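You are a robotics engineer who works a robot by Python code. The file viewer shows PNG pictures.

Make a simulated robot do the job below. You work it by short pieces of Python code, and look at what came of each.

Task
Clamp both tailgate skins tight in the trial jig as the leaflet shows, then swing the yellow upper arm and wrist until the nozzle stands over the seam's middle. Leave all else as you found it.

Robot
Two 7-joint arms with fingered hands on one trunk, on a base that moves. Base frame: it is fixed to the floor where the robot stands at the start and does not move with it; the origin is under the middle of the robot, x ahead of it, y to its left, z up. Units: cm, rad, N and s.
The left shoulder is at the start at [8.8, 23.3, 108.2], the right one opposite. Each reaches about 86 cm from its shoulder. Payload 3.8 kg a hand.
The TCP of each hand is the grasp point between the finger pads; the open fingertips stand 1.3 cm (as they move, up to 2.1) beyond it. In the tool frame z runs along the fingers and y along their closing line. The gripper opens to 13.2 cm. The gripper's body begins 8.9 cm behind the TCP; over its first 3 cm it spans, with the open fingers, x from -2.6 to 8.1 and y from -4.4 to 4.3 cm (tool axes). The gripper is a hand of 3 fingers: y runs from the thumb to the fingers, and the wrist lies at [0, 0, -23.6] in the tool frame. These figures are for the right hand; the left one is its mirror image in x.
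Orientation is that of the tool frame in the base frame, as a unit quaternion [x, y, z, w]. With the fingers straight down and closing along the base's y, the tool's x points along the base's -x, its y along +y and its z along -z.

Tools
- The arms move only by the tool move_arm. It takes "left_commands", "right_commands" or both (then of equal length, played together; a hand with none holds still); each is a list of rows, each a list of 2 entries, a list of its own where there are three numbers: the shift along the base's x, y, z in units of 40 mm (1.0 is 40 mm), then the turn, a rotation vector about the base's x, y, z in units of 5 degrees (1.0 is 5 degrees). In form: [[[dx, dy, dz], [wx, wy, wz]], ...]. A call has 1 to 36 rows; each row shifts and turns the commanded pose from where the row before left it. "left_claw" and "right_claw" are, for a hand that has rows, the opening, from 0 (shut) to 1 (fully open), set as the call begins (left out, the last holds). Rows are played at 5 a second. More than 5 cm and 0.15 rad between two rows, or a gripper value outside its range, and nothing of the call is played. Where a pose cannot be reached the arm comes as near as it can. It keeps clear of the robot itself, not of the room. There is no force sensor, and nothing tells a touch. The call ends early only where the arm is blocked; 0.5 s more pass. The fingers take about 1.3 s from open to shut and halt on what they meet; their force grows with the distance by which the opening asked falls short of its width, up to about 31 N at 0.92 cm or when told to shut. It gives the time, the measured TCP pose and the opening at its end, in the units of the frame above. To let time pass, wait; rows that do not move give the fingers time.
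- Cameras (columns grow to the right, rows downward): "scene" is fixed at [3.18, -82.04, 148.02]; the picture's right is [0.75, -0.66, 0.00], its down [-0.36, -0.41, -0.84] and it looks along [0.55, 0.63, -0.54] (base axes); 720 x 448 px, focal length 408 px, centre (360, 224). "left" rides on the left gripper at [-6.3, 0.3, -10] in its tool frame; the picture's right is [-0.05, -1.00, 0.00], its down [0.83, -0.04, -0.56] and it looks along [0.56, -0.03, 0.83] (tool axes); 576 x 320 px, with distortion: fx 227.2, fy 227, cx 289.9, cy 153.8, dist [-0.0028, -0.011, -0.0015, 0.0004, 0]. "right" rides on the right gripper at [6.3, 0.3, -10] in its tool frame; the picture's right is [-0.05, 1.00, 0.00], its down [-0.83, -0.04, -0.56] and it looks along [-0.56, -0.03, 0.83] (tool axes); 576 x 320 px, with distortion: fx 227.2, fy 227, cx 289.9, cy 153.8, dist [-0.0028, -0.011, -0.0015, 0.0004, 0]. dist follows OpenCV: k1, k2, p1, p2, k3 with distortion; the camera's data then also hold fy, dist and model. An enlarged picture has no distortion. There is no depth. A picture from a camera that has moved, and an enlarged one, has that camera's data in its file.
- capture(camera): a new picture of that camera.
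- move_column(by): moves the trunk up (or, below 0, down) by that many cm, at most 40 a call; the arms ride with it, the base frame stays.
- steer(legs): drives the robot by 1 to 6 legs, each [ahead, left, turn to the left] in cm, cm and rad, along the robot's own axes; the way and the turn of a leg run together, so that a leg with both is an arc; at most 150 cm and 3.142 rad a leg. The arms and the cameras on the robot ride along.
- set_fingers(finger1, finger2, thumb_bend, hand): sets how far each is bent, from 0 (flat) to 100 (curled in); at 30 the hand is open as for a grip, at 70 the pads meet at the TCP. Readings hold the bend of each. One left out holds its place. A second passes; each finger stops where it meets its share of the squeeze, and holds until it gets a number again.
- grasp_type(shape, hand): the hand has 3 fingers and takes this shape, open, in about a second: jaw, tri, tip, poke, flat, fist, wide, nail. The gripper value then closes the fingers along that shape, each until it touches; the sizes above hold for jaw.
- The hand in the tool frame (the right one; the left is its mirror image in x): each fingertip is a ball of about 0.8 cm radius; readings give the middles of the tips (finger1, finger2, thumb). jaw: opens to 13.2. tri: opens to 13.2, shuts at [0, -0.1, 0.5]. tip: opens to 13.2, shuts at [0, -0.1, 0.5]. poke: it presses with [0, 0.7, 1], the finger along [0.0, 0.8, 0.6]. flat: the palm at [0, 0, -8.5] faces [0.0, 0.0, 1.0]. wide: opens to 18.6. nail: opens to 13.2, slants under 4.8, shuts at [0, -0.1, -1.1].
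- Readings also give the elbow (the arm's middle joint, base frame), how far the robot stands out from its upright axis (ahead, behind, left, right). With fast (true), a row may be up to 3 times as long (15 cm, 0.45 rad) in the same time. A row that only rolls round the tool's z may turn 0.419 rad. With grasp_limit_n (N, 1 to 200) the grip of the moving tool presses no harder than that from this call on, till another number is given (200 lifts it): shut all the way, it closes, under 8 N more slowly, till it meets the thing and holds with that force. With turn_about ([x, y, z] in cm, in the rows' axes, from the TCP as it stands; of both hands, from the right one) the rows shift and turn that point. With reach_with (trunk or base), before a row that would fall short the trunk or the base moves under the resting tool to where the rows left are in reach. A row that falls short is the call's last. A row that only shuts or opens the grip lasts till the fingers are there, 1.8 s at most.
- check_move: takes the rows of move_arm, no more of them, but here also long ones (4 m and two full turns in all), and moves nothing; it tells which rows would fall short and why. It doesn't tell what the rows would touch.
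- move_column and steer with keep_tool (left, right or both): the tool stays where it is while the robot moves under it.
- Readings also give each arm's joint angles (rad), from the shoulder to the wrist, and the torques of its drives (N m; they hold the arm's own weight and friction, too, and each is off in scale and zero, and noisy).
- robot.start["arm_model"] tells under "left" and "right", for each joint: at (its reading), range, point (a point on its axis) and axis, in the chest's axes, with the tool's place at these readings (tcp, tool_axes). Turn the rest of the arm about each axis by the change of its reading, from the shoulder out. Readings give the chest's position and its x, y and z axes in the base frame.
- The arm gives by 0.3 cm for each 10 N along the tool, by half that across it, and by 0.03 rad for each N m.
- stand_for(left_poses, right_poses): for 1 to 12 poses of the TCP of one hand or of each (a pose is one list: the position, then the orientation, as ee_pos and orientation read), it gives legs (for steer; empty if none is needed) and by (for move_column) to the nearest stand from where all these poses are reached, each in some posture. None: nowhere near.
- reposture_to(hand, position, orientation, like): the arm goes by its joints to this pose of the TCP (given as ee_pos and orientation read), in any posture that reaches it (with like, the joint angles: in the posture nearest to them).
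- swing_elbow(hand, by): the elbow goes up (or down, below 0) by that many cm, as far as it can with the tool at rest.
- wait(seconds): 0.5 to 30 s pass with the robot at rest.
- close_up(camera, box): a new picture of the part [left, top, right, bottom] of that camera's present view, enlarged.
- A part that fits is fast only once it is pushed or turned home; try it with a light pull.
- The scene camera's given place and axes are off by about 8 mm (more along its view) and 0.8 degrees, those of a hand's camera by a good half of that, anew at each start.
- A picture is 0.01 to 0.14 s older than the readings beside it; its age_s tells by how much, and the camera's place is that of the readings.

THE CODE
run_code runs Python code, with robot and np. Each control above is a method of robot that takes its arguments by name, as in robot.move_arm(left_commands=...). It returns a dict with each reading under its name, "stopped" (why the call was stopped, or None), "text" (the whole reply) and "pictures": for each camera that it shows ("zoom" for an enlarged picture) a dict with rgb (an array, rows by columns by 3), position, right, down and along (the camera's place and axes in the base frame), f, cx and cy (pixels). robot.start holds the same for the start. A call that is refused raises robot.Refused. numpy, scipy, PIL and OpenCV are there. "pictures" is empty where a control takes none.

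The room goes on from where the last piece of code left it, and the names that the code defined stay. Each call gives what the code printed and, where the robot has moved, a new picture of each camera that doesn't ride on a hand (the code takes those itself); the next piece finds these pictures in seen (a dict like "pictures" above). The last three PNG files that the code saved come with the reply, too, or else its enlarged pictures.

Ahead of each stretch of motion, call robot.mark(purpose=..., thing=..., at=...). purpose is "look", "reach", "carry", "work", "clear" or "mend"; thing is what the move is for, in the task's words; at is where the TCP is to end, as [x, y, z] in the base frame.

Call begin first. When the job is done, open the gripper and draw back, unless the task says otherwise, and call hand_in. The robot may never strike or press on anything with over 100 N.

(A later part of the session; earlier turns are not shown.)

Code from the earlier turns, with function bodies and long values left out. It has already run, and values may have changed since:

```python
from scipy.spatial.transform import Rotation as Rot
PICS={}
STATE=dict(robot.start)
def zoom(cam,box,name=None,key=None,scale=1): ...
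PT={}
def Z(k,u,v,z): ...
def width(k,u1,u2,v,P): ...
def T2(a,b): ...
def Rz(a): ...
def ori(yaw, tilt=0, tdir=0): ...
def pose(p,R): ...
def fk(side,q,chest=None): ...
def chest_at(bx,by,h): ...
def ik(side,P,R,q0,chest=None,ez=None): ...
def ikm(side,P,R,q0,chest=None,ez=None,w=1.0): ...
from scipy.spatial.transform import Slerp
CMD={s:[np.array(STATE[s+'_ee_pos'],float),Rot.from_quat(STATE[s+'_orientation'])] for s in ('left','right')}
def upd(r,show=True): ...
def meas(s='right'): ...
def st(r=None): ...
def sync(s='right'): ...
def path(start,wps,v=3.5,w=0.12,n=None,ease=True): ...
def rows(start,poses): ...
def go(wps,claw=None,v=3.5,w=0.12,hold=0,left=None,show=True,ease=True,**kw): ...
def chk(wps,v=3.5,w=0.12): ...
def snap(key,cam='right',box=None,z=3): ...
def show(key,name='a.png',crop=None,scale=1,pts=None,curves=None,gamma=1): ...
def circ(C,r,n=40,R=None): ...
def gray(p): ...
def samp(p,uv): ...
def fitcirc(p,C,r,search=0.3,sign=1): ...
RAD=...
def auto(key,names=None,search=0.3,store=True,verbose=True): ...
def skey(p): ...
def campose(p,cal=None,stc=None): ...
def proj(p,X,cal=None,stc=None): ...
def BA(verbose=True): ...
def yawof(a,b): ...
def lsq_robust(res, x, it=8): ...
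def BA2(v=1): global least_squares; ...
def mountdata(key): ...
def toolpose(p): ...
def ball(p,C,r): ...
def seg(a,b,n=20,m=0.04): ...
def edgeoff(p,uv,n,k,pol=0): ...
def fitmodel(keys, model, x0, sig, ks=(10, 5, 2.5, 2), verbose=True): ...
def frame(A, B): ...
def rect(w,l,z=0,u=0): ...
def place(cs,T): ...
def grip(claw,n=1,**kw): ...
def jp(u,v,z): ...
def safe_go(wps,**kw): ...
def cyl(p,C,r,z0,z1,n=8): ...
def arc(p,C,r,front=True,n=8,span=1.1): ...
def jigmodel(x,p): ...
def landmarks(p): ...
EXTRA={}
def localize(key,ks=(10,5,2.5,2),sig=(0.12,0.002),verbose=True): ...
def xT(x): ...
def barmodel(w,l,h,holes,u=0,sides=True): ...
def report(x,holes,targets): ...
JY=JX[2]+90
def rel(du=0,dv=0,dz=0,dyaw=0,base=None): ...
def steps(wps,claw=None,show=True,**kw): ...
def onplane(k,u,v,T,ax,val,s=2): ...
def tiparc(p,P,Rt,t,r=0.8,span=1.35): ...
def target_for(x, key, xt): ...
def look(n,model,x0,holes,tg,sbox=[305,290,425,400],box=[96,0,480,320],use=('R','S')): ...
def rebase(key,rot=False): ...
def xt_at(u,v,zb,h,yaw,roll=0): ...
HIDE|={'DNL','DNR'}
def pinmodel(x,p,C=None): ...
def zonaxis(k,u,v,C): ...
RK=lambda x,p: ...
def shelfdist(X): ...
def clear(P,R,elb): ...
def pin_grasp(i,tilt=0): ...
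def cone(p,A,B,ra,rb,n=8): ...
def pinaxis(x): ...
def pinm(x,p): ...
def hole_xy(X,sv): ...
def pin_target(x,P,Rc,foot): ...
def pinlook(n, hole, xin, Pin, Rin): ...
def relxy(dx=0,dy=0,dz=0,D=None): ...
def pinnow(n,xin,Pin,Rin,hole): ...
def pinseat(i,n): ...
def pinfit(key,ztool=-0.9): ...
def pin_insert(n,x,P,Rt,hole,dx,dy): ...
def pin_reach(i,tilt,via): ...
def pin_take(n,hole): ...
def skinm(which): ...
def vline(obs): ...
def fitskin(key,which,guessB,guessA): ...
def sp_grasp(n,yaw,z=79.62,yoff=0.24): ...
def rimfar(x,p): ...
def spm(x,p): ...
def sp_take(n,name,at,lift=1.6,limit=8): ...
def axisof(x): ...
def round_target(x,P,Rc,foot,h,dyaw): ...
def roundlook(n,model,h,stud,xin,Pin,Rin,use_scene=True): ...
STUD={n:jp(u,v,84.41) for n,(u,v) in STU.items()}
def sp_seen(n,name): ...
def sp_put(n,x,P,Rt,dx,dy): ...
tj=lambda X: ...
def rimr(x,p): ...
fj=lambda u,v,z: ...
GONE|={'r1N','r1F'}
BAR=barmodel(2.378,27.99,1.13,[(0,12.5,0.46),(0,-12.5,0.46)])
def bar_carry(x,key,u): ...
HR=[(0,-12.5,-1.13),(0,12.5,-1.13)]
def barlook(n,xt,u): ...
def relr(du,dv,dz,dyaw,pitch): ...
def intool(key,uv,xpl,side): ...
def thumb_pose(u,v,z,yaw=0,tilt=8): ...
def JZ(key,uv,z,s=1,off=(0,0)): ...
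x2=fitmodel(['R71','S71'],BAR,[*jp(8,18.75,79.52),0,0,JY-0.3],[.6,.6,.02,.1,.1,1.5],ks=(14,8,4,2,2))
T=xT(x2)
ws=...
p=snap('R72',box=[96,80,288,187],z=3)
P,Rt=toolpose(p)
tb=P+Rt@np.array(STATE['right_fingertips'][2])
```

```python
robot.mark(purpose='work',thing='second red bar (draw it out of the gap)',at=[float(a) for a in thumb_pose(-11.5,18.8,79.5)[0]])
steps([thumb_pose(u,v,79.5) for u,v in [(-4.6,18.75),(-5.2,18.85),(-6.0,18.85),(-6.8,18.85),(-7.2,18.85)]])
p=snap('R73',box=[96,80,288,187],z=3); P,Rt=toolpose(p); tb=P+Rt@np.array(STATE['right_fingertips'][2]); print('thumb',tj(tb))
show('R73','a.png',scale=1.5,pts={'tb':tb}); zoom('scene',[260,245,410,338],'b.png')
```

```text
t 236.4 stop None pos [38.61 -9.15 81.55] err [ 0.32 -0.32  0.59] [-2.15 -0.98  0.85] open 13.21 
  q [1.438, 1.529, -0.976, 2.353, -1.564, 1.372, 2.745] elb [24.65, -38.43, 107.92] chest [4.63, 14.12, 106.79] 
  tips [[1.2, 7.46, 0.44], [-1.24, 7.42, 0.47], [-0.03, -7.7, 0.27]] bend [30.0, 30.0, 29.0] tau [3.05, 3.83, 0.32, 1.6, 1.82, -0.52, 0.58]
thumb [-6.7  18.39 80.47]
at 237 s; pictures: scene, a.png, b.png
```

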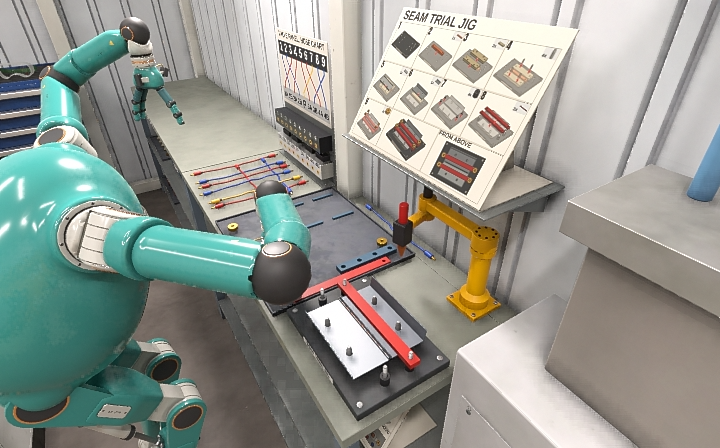

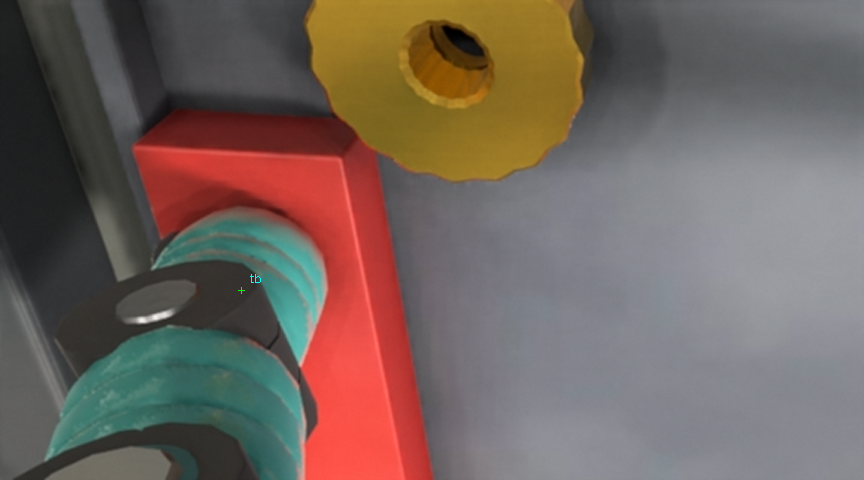

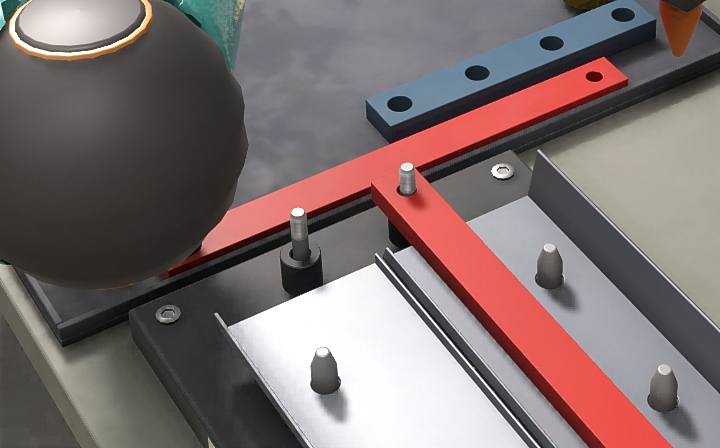

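```python
steps([thumb_pose(u,v,79.5) for u,v in [(-7.7,18.85),(-8.7,18.85),(-9.7,18.85),(-10.7,18.85),(-11.6,18.9),(-12.05,19.2),(-12.05,19.9),(-11.95,20.7),(-11.85,21.4),(-11.8,21.9),(-11.8,22.1)]])
p=snap('R74',z=2); localize('R74'); P,Rt=toolpose(p); tb=P+Rt@np.array(STATE['right_fingertips'][2]); print('thumb',tj(tb))
snap('S74','scene',[280,245,400,320],z=6)
x2=fitmodel(['S74'],BAR,[*jp(0.9,19.9,79.48),0,0,JY-6.5],[.6,.6,.02,.1,.1,1.5],ks=(20,14,8,4,2,2))
T=xT(x2); print(tj(T[0]),x2[5]-JY,[tj(T[0]+T[1]@np.array([0,s,0])) for s in(-12.5,12.5)])
show('R74','a.png',pts={'tb':tb},curves=BAR(x2,p)); show('S74','b.png',scale=1.3,curves=BAR(x2,PICS['S74']))
```

```text
t 239.3 stop None pos [34.3  -5.47 81.37] err [ 0.07 -0.54  0.41] [-2.5  -0.43 -0.37] open 13.12 
  q [1.295, 1.36, -0.763, 2.494, -1.623, 1.56, 2.998] elb [26.66, -36.51, 102.44] chest [4.57, 14.08, 106.54] 
  tips [[1.2, 7.46, 0.44], [-1.24, 7.42, 0.47], [-0.03, -7.7, 0.27]] bend [30.0, 30.0, 31.0] tau [5.57, 2.74, 2.03, 0.24, 0.03, -2.24, -0.11]
fit n 275 inl 0.7 x [-0.014, -0.016, -0.01, 0.001, -0.004, -0.003] sd [0.016, 0.025, 0.02, 0.001, 0.001, 0.001]
thumb [-11.66  21.33  80.42]
fit n 115 inl 0.85 x [46.343, -17.149, 79.479, -0.015, -0.018, 78.756] sd [0.024, 0.022, 0.02, 0.097, 0.099, 0.137]
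[ 0.9  19.13 79.48] -2.7021948449623494 [array([13.38, 18.54, 79.48]), array([-11.59,  19.72,  79.47])]
at 240 s; pictures: scene, a.png, b.png
```

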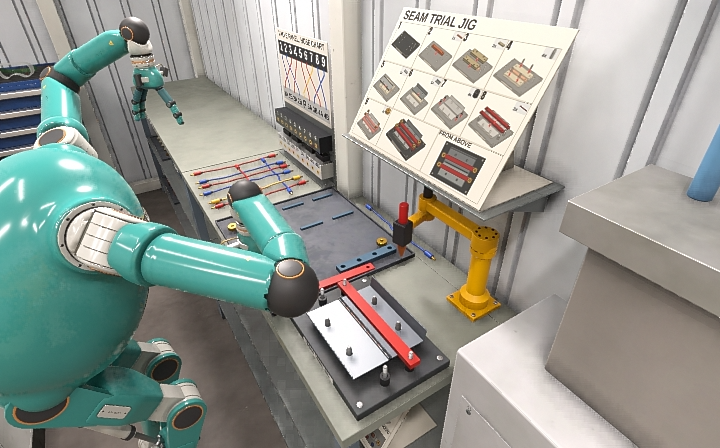

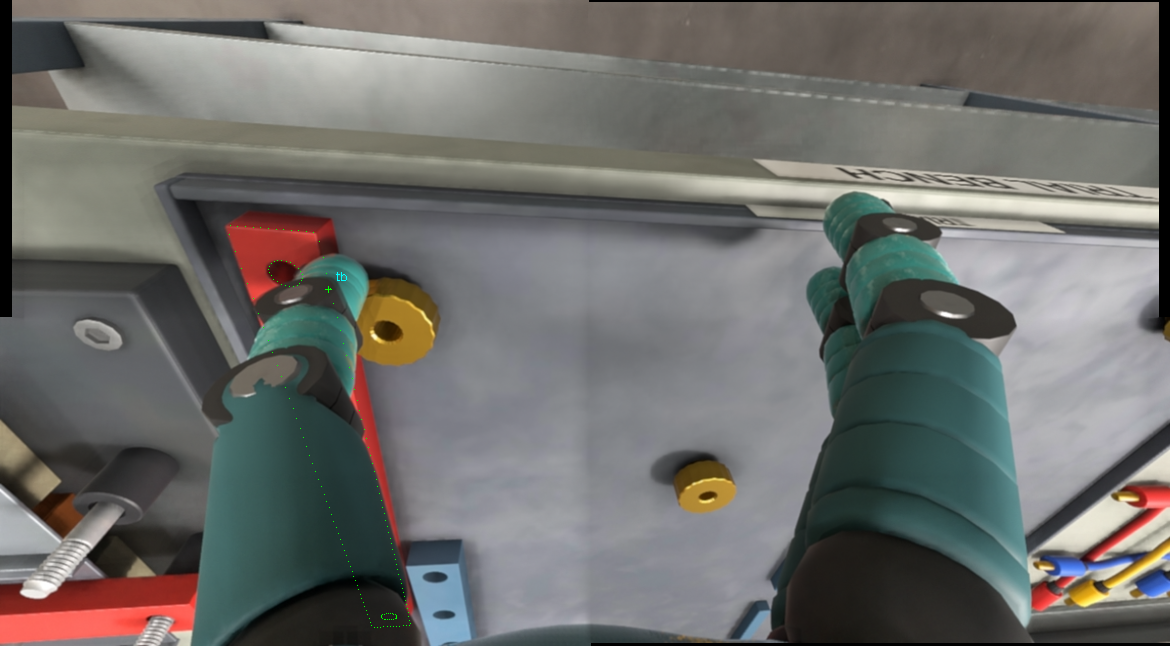

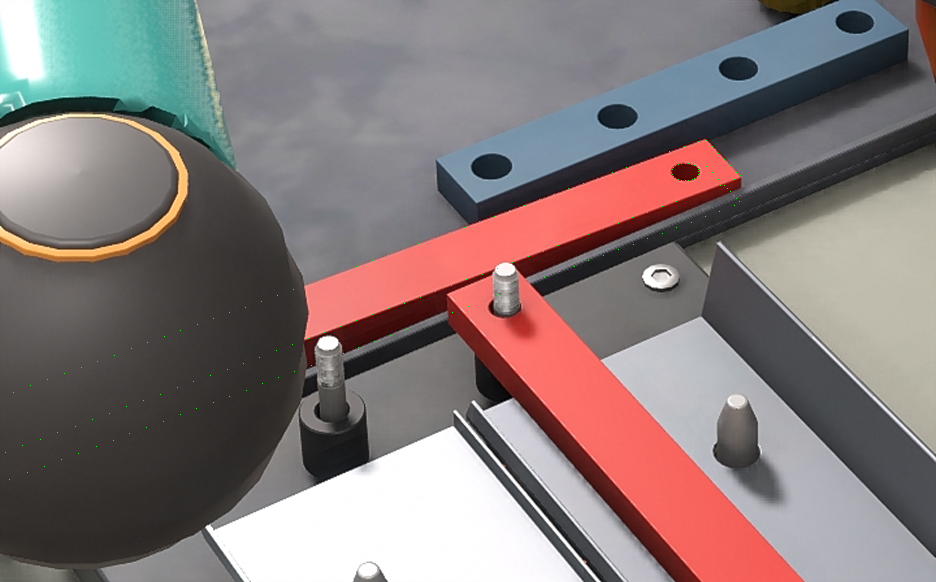

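```python
robot.mark(purpose='work',thing='second red bar (push its near end off the rim)',at=[float(a) for a in thumb_pose(-11,19.8,80.0,6)[0]])
ws=[thumb_pose(-11.8,21.8,80.3,0.5),thumb_pose(-11.7,21.2,81.2,2),thumb_pose(-11.5,19.8,81.5,4),thumb_pose(-11.2,18.3,81.4,6),thumb_pose(-11.0,17.7,80.9,7),thumb_pose(-11.0,17.65,80.35,7),thumb_pose(-11.0,17.7,80.05,7)]
ws+=[thumb_pose(-11.0,v,z,7) for v,z in [(18.0,79.95),(18.55,79.85),(19.15,79.8),(19.6,79.8),(19.8,79.8)]]
steps(ws)
p=snap('R75',z=2); localize('R75'); P,Rt=toolpose(p); tb=P+Rt@np.array(STATE['right_fingertips'][2]); print('thumb',tj(tb))
snap('S75','scene',[280,245,400,320],z=6)
x2=fitmodel(['S75'],BAR,[*jp(0.9,19.9,79.48),0,0,JY-6.5],[.6,.6,.02,.1,.1,1.5],ks=(20,14,8,4,2,2))
T=xT(x2); print(tj(T[0]),x2[5]-JY,[tj(T[0]+T[1]@np.array([0,s,0])) for s in(-12.5,12.5)])
show('R75','a.png',pts={'tb':tb},curves=BAR(x2,p)); show('S75','b.png',scale=1.3,curves=BAR(x2,PICS['S75']))
```

```text
t 242.4 stop None pos [33.63 -7.65 81.18] err [-0.15 -0.27 -0.08] [ 0.04 -0.01 -0.22] open 13.17 
  q [1.182, 1.494, -0.689, 2.496, -1.567, 1.445, 2.749] elb [22.99, -38.88, 104.78] chest [4.63, 13.97, 106.61] 
  tips [[1.2, 7.46, 0.44], [-1.24, 7.42, 0.47], [-0.03, -7.47, 0.4]] bend [30.0, 30.0, 30.0] tau [7.74, 6.03, 4.36, 0.03, 0.18, -0.4, -0.04]
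fit n 198 inl 0.7 x [-0.023, -0.046, -0.169, -0.0, -0.003, -0.003] sd [0.012, 0.026, 0.017, 0.0, 0.001, 0.001]
thumb [-11.09  19.6   79.67]
fit n 132 inl 0.92 x [46.535, -16.129, 79.481, -0.001, 0.005, 74.543] sd [0.023, 0.021, 0.02, 0.097, 0.098, 0.128]
[ 0.94 20.16 79.48] -6.915232894285921 [array([13.34, 18.66, 79.48]), array([-11.47,  21.67,  79.48])]
at 242 s; pictures: scene, a.png, b.png
```

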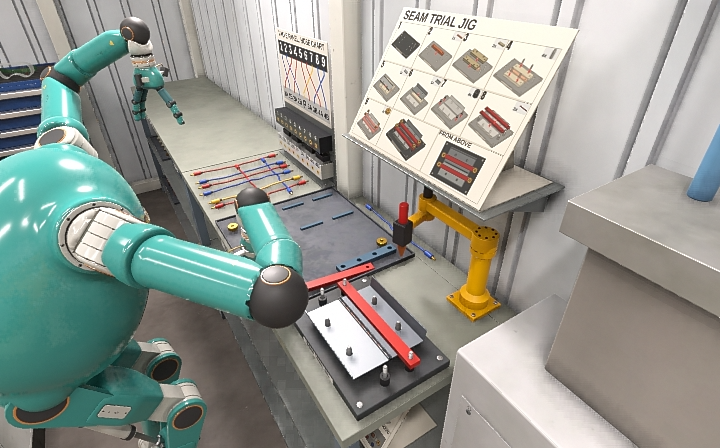

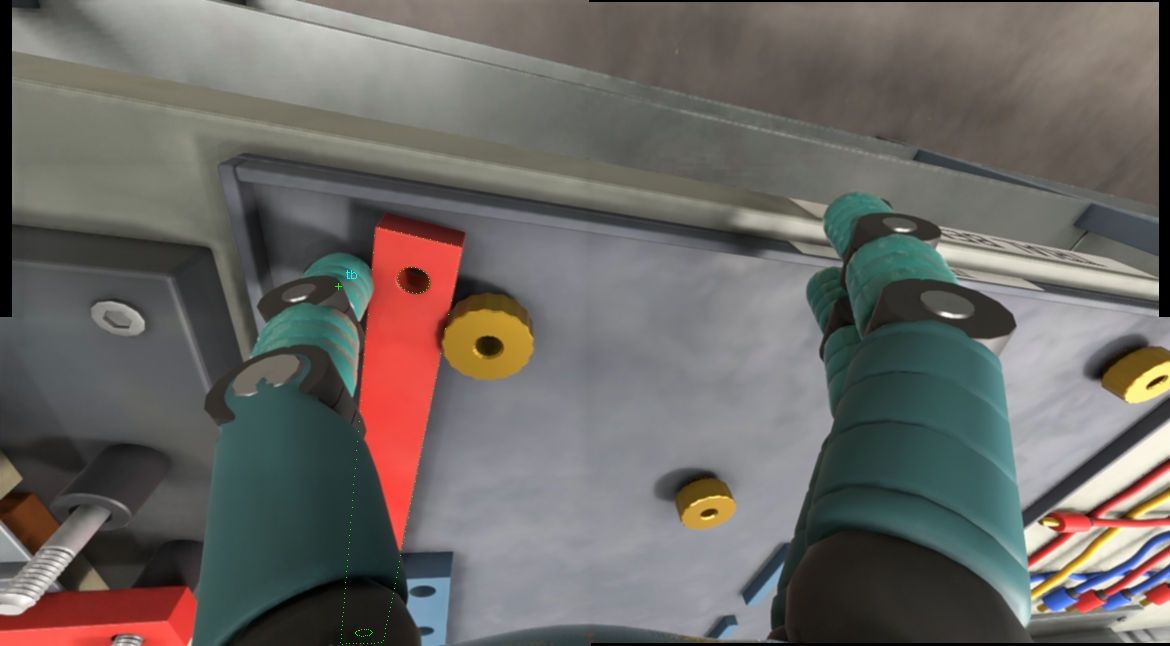

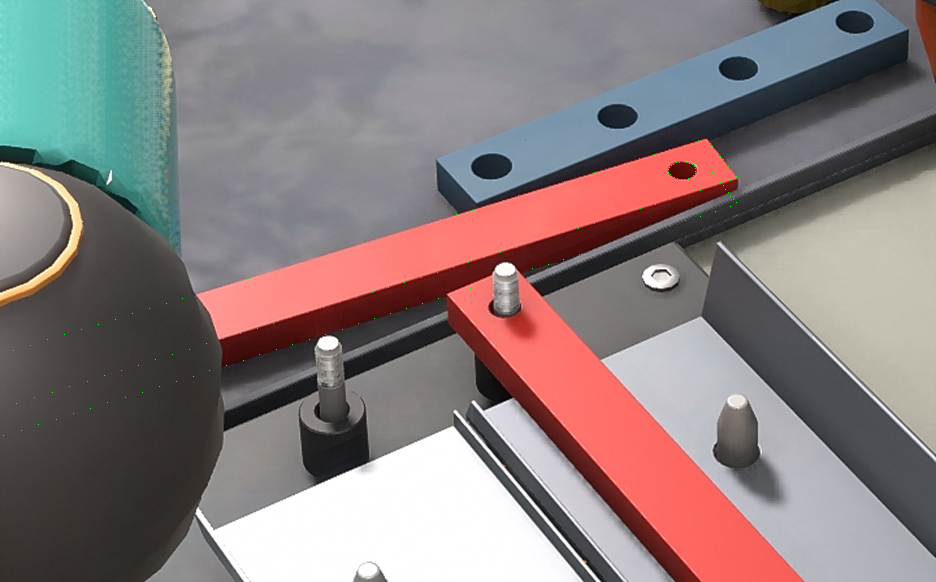

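```python
T=xT(x2); yaw2=x2[5]-90; C2=T[0].copy(); Rg=ori(yaw2)
Pg=np.array([C2[0],C2[1],79.95])+Rg.apply([0,0.12,0])
robot.mark(purpose='reach',thing='second red bar',at=[float(a) for a in Pg])
steps([thumb_pose(-11,19.6,80.5,7),thumb_pose(-10.6,19.4,81.9,6)],show=False)
wps=[(Pg+[-6,5,4.2],ori(-5,4,85)),(Pg+[-0.7,0.6,3.2],Rg),(Pg+[0,0,1.9],Rg)]
safe_go(wps,claw=3.3/13.2,v=2.5,w=0.09)
p=snap('R76',box=[96,0,480,320]); localize('R76'); snap('S76','scene',[280,245,400,320],z=6)
x2=fitmodel(['R76','S76'],BAR,x2,[.3,.3,.05,.1,.1,1],ks=(8,4,2,2)); T=xT(x2); P,Rt=toolpose(p)
print(tj(T[0]),x2[5]-JY,'tips in bar',[T[1].T@(P+Rt@np.array(t)-T[0]) for t in STATE['right_fingertips']],'jig',[tj(P+Rt@np.array(t)) for t in STATE['right_fingertips']])
show('R76','a.png',scale=0.8,curves=BAR(x2,p)+[seg(jp(-14,17.08,79.1),jp(24,17.08,79.1),300)])
```

```text
t 245.5 stop None pos [ 46.51 -16.12  81.76] err [-0.06 -0.11 -0.09] [ 0.33 -0.16 -0.17] open 3.07 
  q [1.299, 1.433, -0.754, 2.014, -1.609, 1.595, 2.737] elb [25.3, -37.63, 104.5] chest [4.63, 13.94, 106.69] 
  tips [[1.25, 1.86, 0.48], [-1.21, 1.93, 0.3], [-0.01, -2.14, 0.19]] bend [64.0, 64.0, 60.0] tau [9.73, 8.13, 5.88, 0.4, -0.04, -0.02, 0.05]
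fit n 362 inl 0.75 x [0.01, -0.019, -0.004, 0.002, 0.0, -0.003] sd [0.007, 0.017, 0.013, 0.001, 0.0, 0.0]
fit n 223 inl 0.93 x [46.481, -16.173, 79.559, -0.036, -0.116, 74.301] sd [0.012, 0.004, 0.01, 0.095, 0.059, 0.025]
[ 0.89 20.11 79.56] -7.156782523866767 tips in bar [array([1.88, 1.12, 1.63]), array([ 1.95, -1.34,  1.81]), array([-2.12, -0.14,  1.9 ])] jig [array([ 0.01, 22.12, 81.19]), array([ 2.46, 21.88, 81.37]), array([ 0.76, 17.99, 81.46])]
at 245 s; pictures: scene, a.png
```

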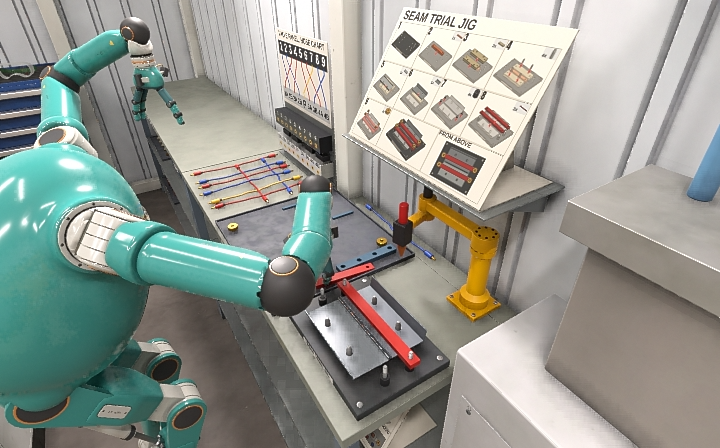

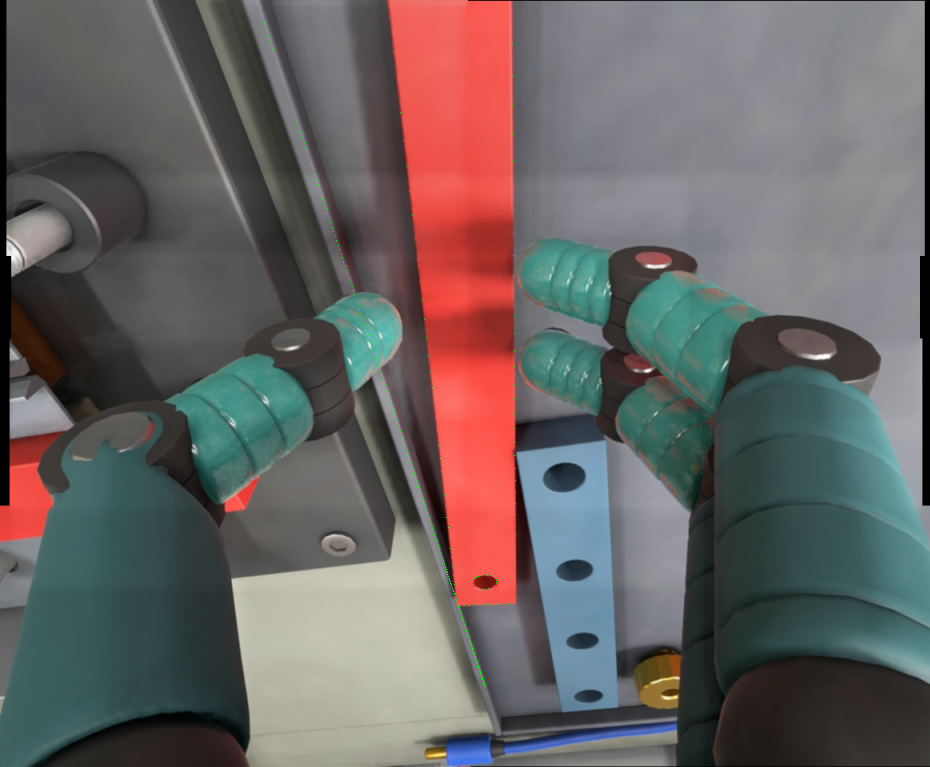

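```python
d=Rg.apply([0,0.07,0])
steps([relxy(d[0],d[1],-a) for a in (0.5,1.2,1.65,1.83)])
grip(0,n=8,grasp_limit_n=200)
p=snap('R77',box=[96,0,480,320]); localize('R77')
x=fitmodel(['R77'],BAR,x2,[.3,.3,.1,.5,.5,1],ks=(8,4,2,2)); T=xT(x); P,Rt=toolpose(p)
print(tj(T[0]),x[5]-JY,'tips in bar',[T[1].T@(P+Rt@np.array(t)-T[0]) for t in STATE['right_fingertips']])
show('R77','a.png',scale=0.8,curves=BAR(x,p))
```

```text
t 246.8 stop None pos [ 46.42 -15.96  79.99] err [-0.17 -0.01 -0.03] [ 0.2  -0.26 -0.17] open 3.23 
  q [1.274, 1.417, -0.77, 2.012, -1.646, 1.569, 2.74] elb [25.75, -37.33, 103.5] chest [4.62, 13.97, 106.69] 
  tips [[1.18, 2.38, 0.49], [-1.16, 2.39, 0.5], [0.07, -2.3, 0.37]] bend [60.0, 60.0, 61.0] tau [8.28, 8.34, 4.59, 0.08, -0.14, 0.46, 0.04]
t 248.7 stop None pos [ 46.44 -16.2   79.88] err [-0.15 -0.25 -0.14] [ 0.33 -0.16 -0.17] open 2.04 
  q [1.269, 1.419, -0.77, 2.012, -1.646, 1.566, 2.737] elb [25.18, -37.55, 103.9] chest [4.62, 13.92, 106.69] 
  tips [[1.21, 1.73, 0.38], [-1.16, 1.65, 0.52], [-0.03, -1.78, 0.32]] bend [65.0, 65.0, 64.0] tau [10.35, 7.49, 6.43, 0.56, 0.14, -0.54, 0.0]
fit n 301 inl 0.78 x [0.148, -0.089, -0.045, -0.0, 0.001, 0.0] sd [0.01, 0.014, 0.013, 0.001, 0.0, 0.0]
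fit n 106 inl 0.98 x [46.459, -16.16, 79.582, 0.004, -0.117, 74.297] sd [0.067, 0.019, 0.023, 0.393, 0.189, 0.024]
[ 0.86 20.12 79.58] -7.161034948089608 tips in bar [array([ 1.76,  1.11, -0.1 ]), array([ 1.68, -1.26, -0.24]), array([-1.75, -0.14, -0.05])]
at 249 s; pictures: scene, a.png
```

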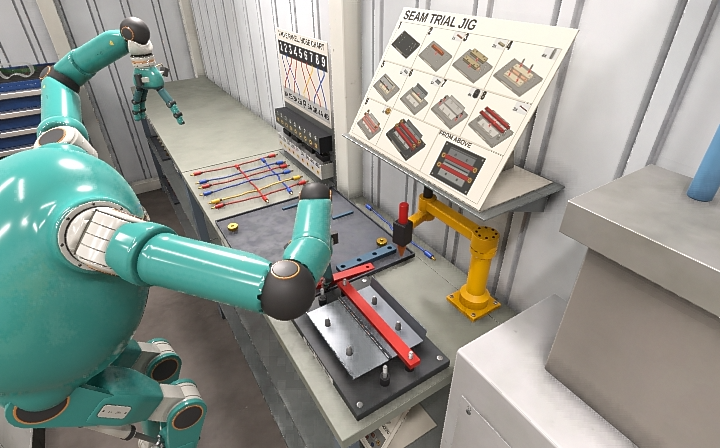

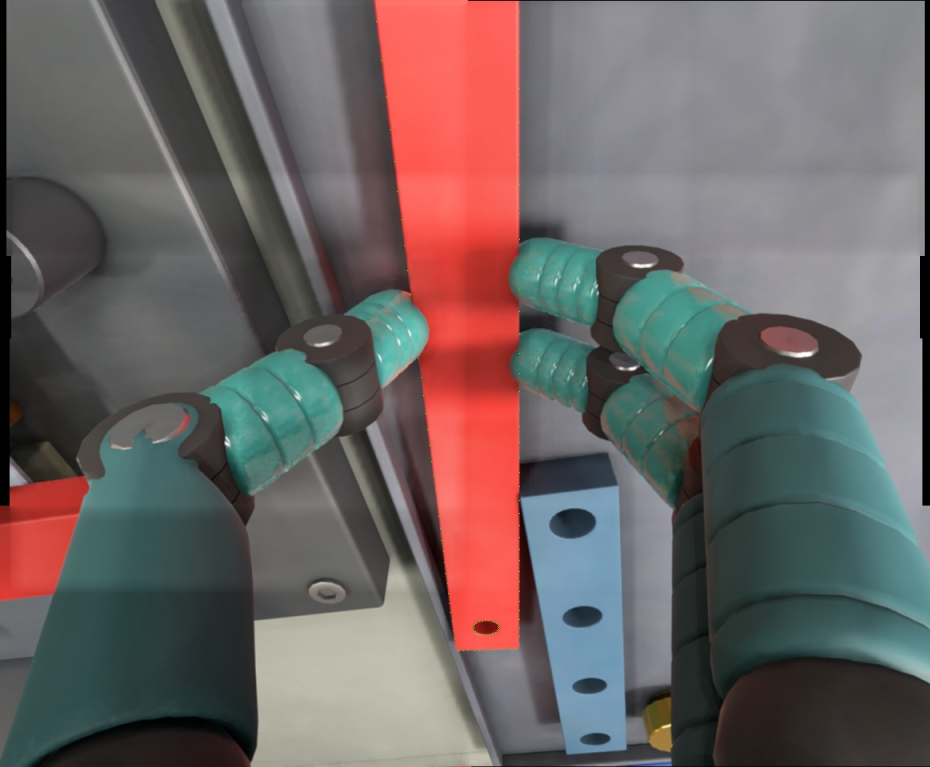

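```python
robot.mark(purpose='carry',thing='second red bar onto the near studs',at=[float(a) for a in jp(-3,0,83.4)])
GONE.add('r2N'); GONE.add('r2F')
steps([relxy(0,0,a) for a in (0.25,0.8,1.7,2.8,3.6)])
p=snap('R78',box=[96,0,480,320]); localize('R78'); snap('S78','scene',[280,240,400,315],z=6)
x0=x.copy(); x0[2]+=3.4
x=fitmodel(['R78','S78'],BAR,x0,[.3,.3,.4,2,2,1],ks=(14,8,4,2,2)); T=xT(x); P,Rt=toolpose(p)
print(tj(T[0]),x[5]-JY,'tips in bar',[T[1].T@(P+Rt@np.array(t)-T[0]) for t in STATE['right_fingertips']],'ends z',[(T[0]+T[1]@np.array([0,s,0]))[2] for s in(-14,14)])
show('R78','a.png',scale=0.7,curves=BAR(x,p)); show('S78','b.png',scale=1.2,curves=BAR(x,PICS['S78']))
xt,(pt,Rtg)=bar_carry(x,'R78',-3); print(pt,Rtg.as_euler('ZYX',degrees=True),P-CMD['right'][0])
```

```text
t 250.1 stop None pos [ 46.55 -16.01  83.69] err [-0.04 -0.06  0.07] [ 0.31 -0.27 -0.17] open 2.01 
  q [1.328, 1.442, -0.73, 2.018, -1.576, 1.635, 2.742] elb [25.62, -37.37, 105.08] chest [4.66, 13.92, 106.69] 
  tips [[1.14, 1.65, 0.5], [-1.16, 1.65, 0.52], [-0.01, -1.66, 0.27]] bend [65.0, 65.0, 64.0] tau [12.04, 8.1, 7.45, -0.19, 0.02, 0.01, -0.03]
fit n 391 inl 0.68 x [0.012, 0.031, -0.035, 0.002, -0.002, -0.0] sd [0.009, 0.018, 0.013, 0.001, 0.0, 0.0]
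fit n 171 inl 0.87 x [47.342, -16.23, 83.109, -0.913, 3.542, 74.017] sd [0.021, 0.006, 0.011, 0.367, 0.128, 0.029]
[ 1.75 20.18 83.11] -7.440882903358371 tips in bar [array([ 1.64,  1.91, -0.1 ]), array([ 1.65, -0.39,  0.01]), array([-1.67,  0.75,  0.07])] ends z [np.float64(82.3392169846321), np.float64(83.87920813217521)]
[ 39.54 -36.26  86.35] [ -98.02    3.15 -179.97] [ 0.02 -0.09 -0.06]
at 250 s; pictures: scene, a.png, b.png
```

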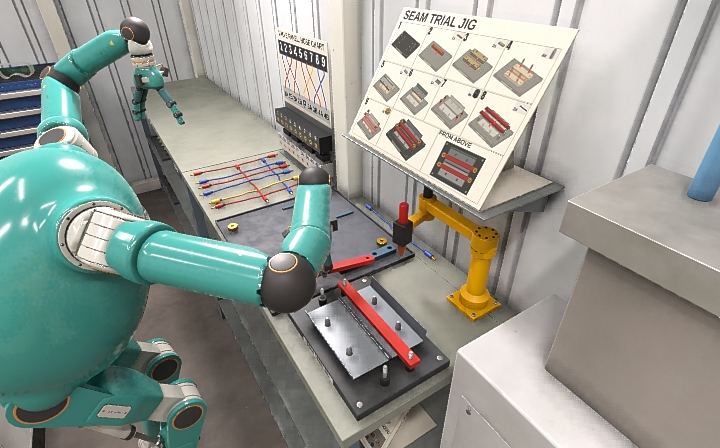

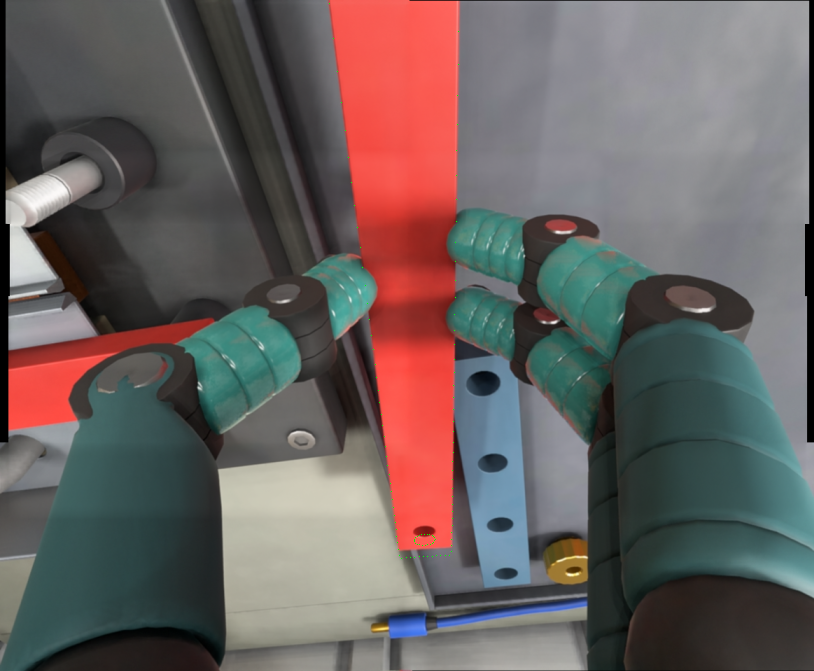

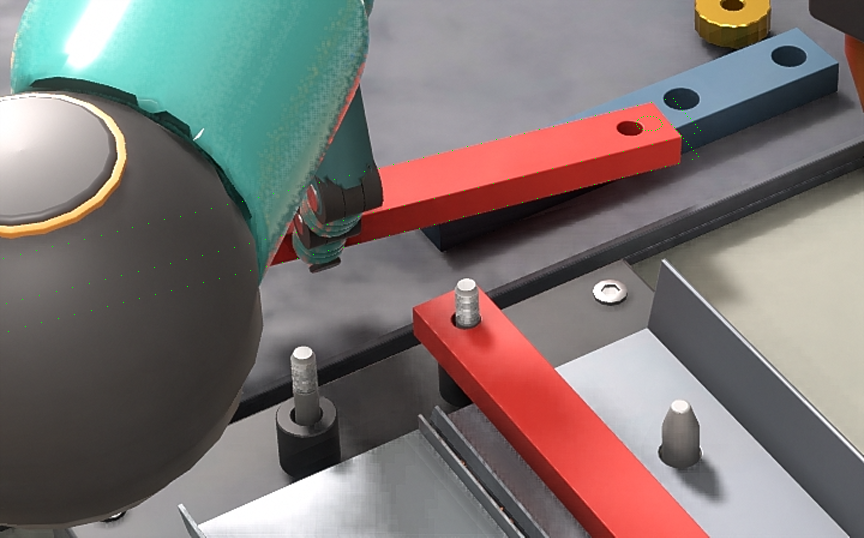

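```python
x0=x.copy(); x0[:2]=x2[:2]+[0.1,0]
x=fitmodel(['R78','S78'],BAR,x0,[.2,.2,.3,2,2,1],ks=(6,4,2,2)); T=xT(x); P,Rt=toolpose(p)
print(tj(T[0]),x[5]-JY,'tips in bar',[T[1].T@(P+Rt@np.array(t)-T[0]) for t in STATE['right_fingertips']],'ends z',[(T[0]+T[1]@np.array([0,s,0]))[2] for s in(-14,14)])
show('R78','a.png',crop=(350,500,850,950),scale=1.5,curves=BAR(x,p)); show('S78','b.png',scale=1.2,curves=BAR(x,PICS['S78']))
xt,(pt,Rtg)=bar_carry(x,'R78',-3); print(pt,Rtg.as_euler('ZYX',degrees=True),P-CMD['right'][0])
```

```text
fit n 221 inl 0.88 x [46.595, -16.021, 83.15, -0.897, 3.437, 74.023] sd [0.013, 0.004, 0.011, 0.338, 0.111, 0.026]
[ 0.98 20.28 83.15] -7.434724848372127 tips in bar [array([ 1.64,  1.13, -0.1 ]), array([ 1.65, -1.17,  0.01]), array([-1.67, -0.03,  0.08])] ends z [np.float64(82.40361561351813), np.float64(83.89689410673188)]
[ 39.65 -35.5   86.35] [ -98.02    3.06 -179.97] [ 0.02 -0.09 -0.06]
at 250 s; pictures: a.png, b.png
```

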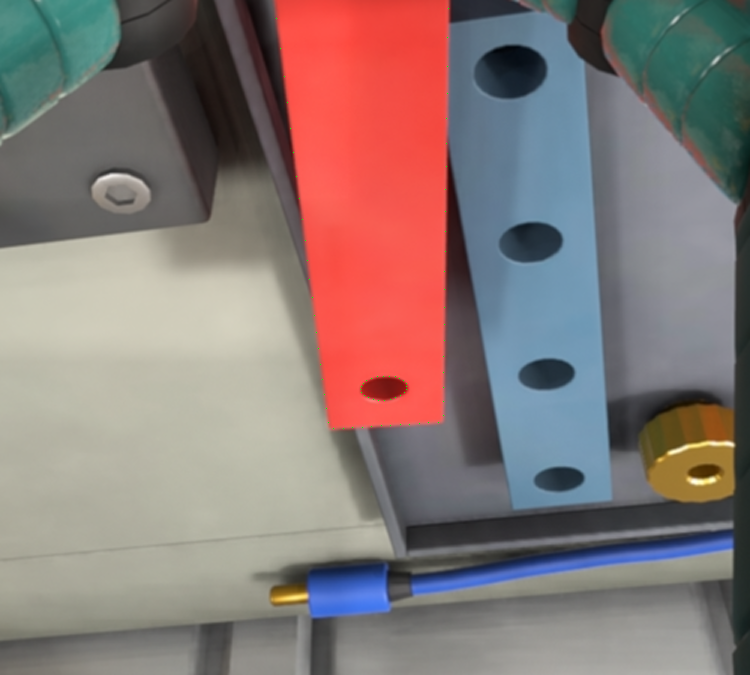

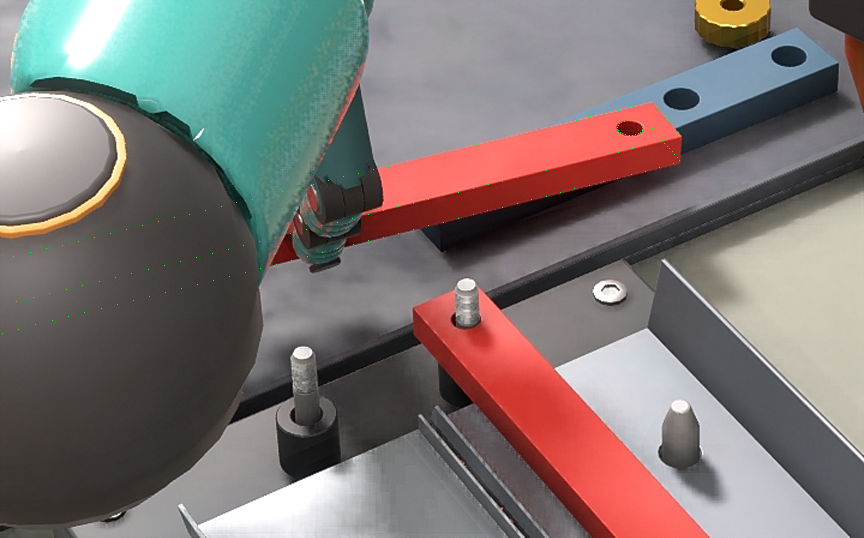

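```python
R0_=CMD['right'][1]; sl=Slerp([0,1],Rot.concatenate([R0_,Rtg]))
wps=[(np.array([46.2,-17,87.2]),sl(0.1)),(np.array([43,-26,88.5]),sl(0.58)),(pt+[0.1,0.4,1.5],sl(0.98)),(pt+[0,0,0.25],Rtg)]
safe_go(wps,v=2.5,w=0.085)
xt1=np.array(xt); xt1[2]+=0.15
x=barlook(79,xt1,-3)
```

```text
t 255.2 stop None pos [ 39.44 -35.77  86.58] err [-0.21 -0.27 -0.02] [ 0.29  0.15 -0.41] open 2.0 
  q [1.016, 2.124, -0.84, 1.878, -1.101, 1.183, 0.288] elb [11.04, -38.9, 120.27] chest [4.65, 13.91, 106.69] 
  tips [[1.14, 1.65, 0.5], [-1.16, 1.65, 0.52], [-0.01, -1.66, 0.27]] bend [65.0, 65.0, 64.0] tau [6.14, 13.22, 6.9, -2.68, 0.07, 0.01, 0.06]
fit n 459 inl 0.49 x [0.093, 0.019, -0.172, 0.002, -0.001, -0.0] sd [0.007, 0.006, 0.007, 0.0, 0.0, 0.0]
fit n 220 inl 0.68 x [39.496, -35.783, 86.314, -1.257, -16.047, 170.896] sd [0.004, 0.013, 0.011, 0.058, 0.261, 0.023]
  hole (0, -12.5, -1.13) off(u,v) [ 0.29 -0.3 ] z 85.51
  hole (0, 12.5, -1.13) off(u,v) [ 0.12 -0.29] z 84.95
tool err [-0.09 -0.11 -0.22] [ 0.39  0.17 -0.41] tips [array([ 1.67,  0.94, -0.01]), array([ 1.67, -1.36,  0.06]), array([-1.58, -0.22, -0.68])]
at 255 s; pictures: scene, a.png, b.png
```

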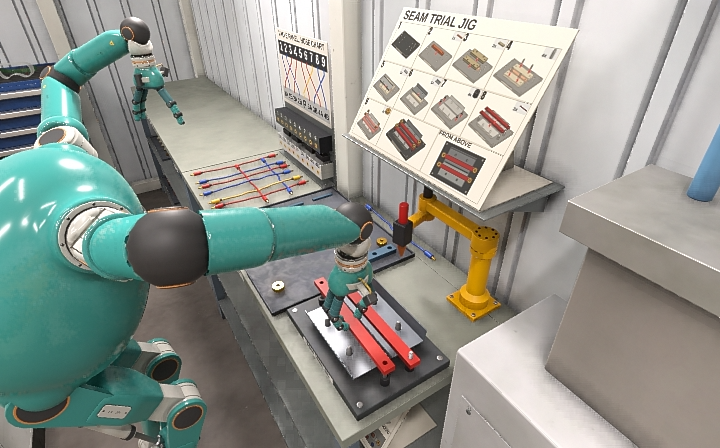

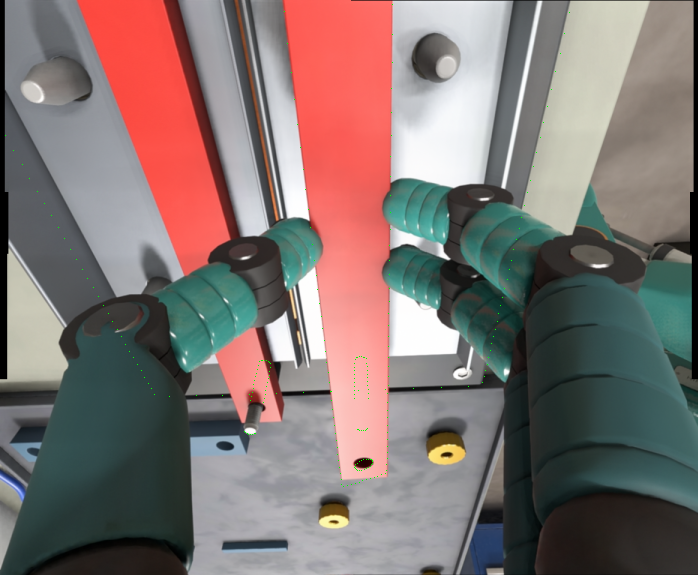

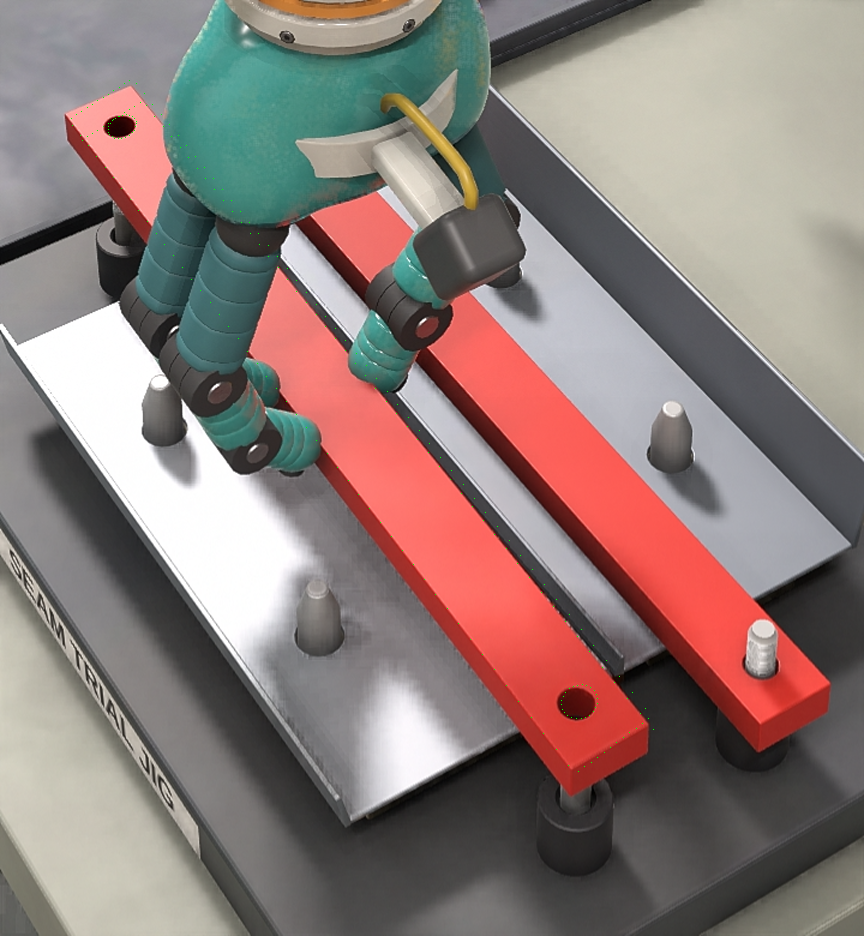

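```python
x=fitmodel(['R79','S79'],BAR,[*jp(-3.1,-0.2,86.2),0,0,JY+89.6],[.3,.3,.3,1.5,.02,1],ks=(8,4,2,2)); report(x,HR,[(-3,12.5),(-3,-12.5)])
p=PICS['R79']; show('R79','a.png',scale=0.9,curves=BAR(x,p)+landmarks(p)); show('S79','b.png',scale=1.2,curves=BAR(x,PICS['S79']))
```

```text
fit n 270 inl 0.72 x [39.572, -35.559, 86.029, 1.676, -0.002, 171.204] sd [0.004, 0.01, 0.01, 0.031, 0.02, 0.022]
  hole (0, -12.5, -1.13) off(u,v) [-0.01 -0.06] z 85.26
  hole (0, 12.5, -1.13) off(u,v) [-0.12 -0.05] z 84.54
at 255 s; pictures: a.png, b.png
```

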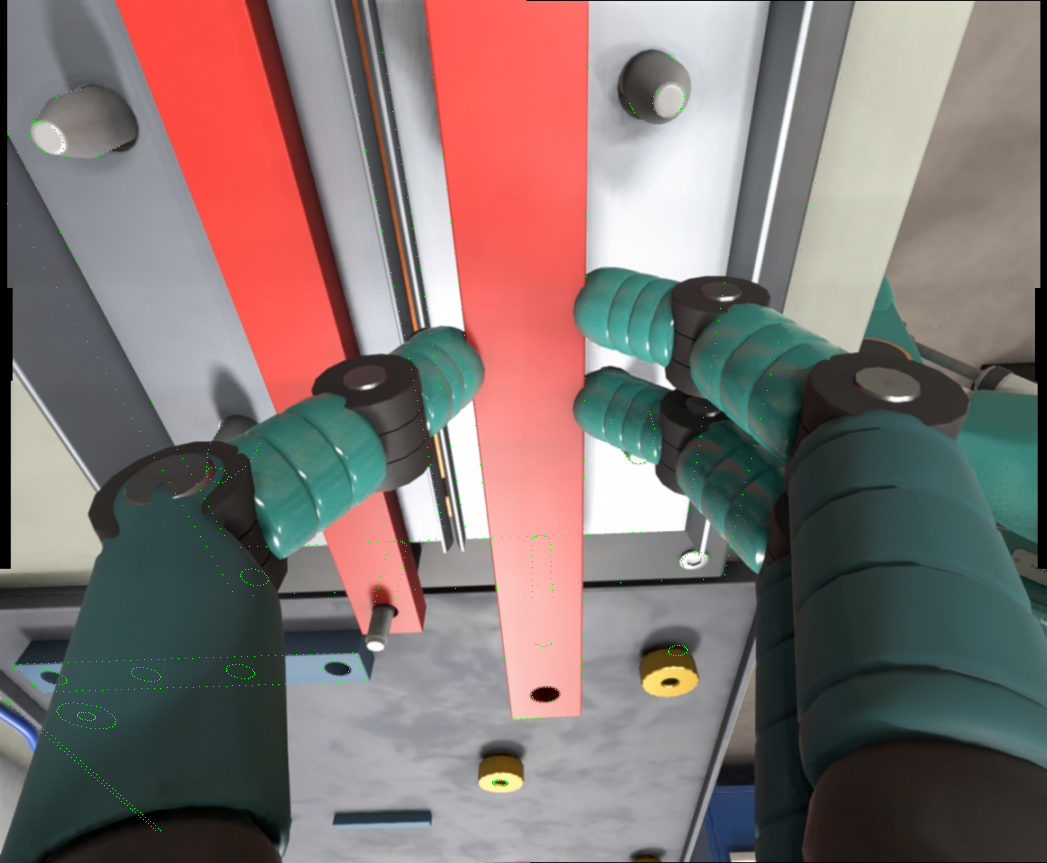

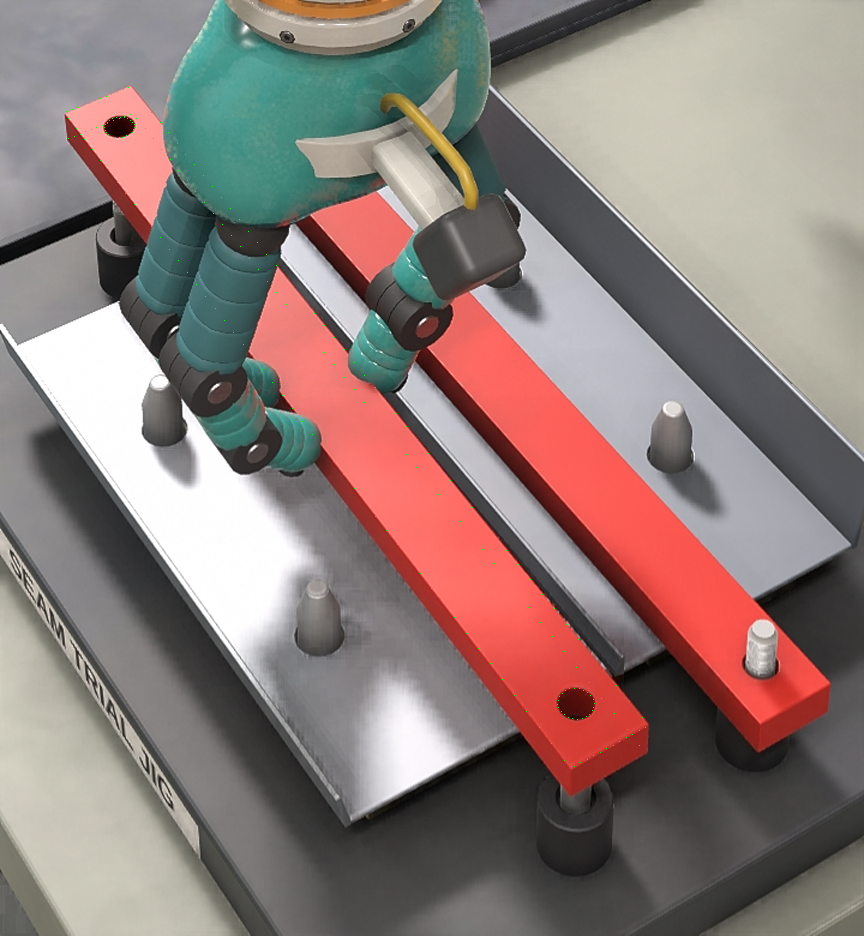

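```python
GONE.add('nut4')
print(list(EXTRA),[n for n in RAD if n in PT and n not in GONE],HIDE)
q=PICS['S79']
show('S79','a.png',crop=(30,50,190,260),scale=4,curves=BAR(x,q)+cyl(q,STUD['SNL'],0.38,80,84.3,30))
show('S79','b.png',crop=(420,520,580,740),scale=4,curves=BAR(x,q)+cyl(q,STUD['SNR'],0.38,80,84.3,30))
show('R79','c.png',crop=(380,640,800,830),scale=3,curves=BAR(x,p)+landmarks(p))
```

```text
['rack', 'pin0', 'pin1', 'pin2', 'pin3', 'k1', 'rim', 'nut3', 'k2', 'kend'] ['nut1', 'nut2', 'nut3', 'NL', 'NR', 'FL', 'FR'] {'DMR', 'DFL', 'DNR', 'DNL', 'DML', 'DFR'}
at 255 s; pictures: a.png, b.png, c.png
```

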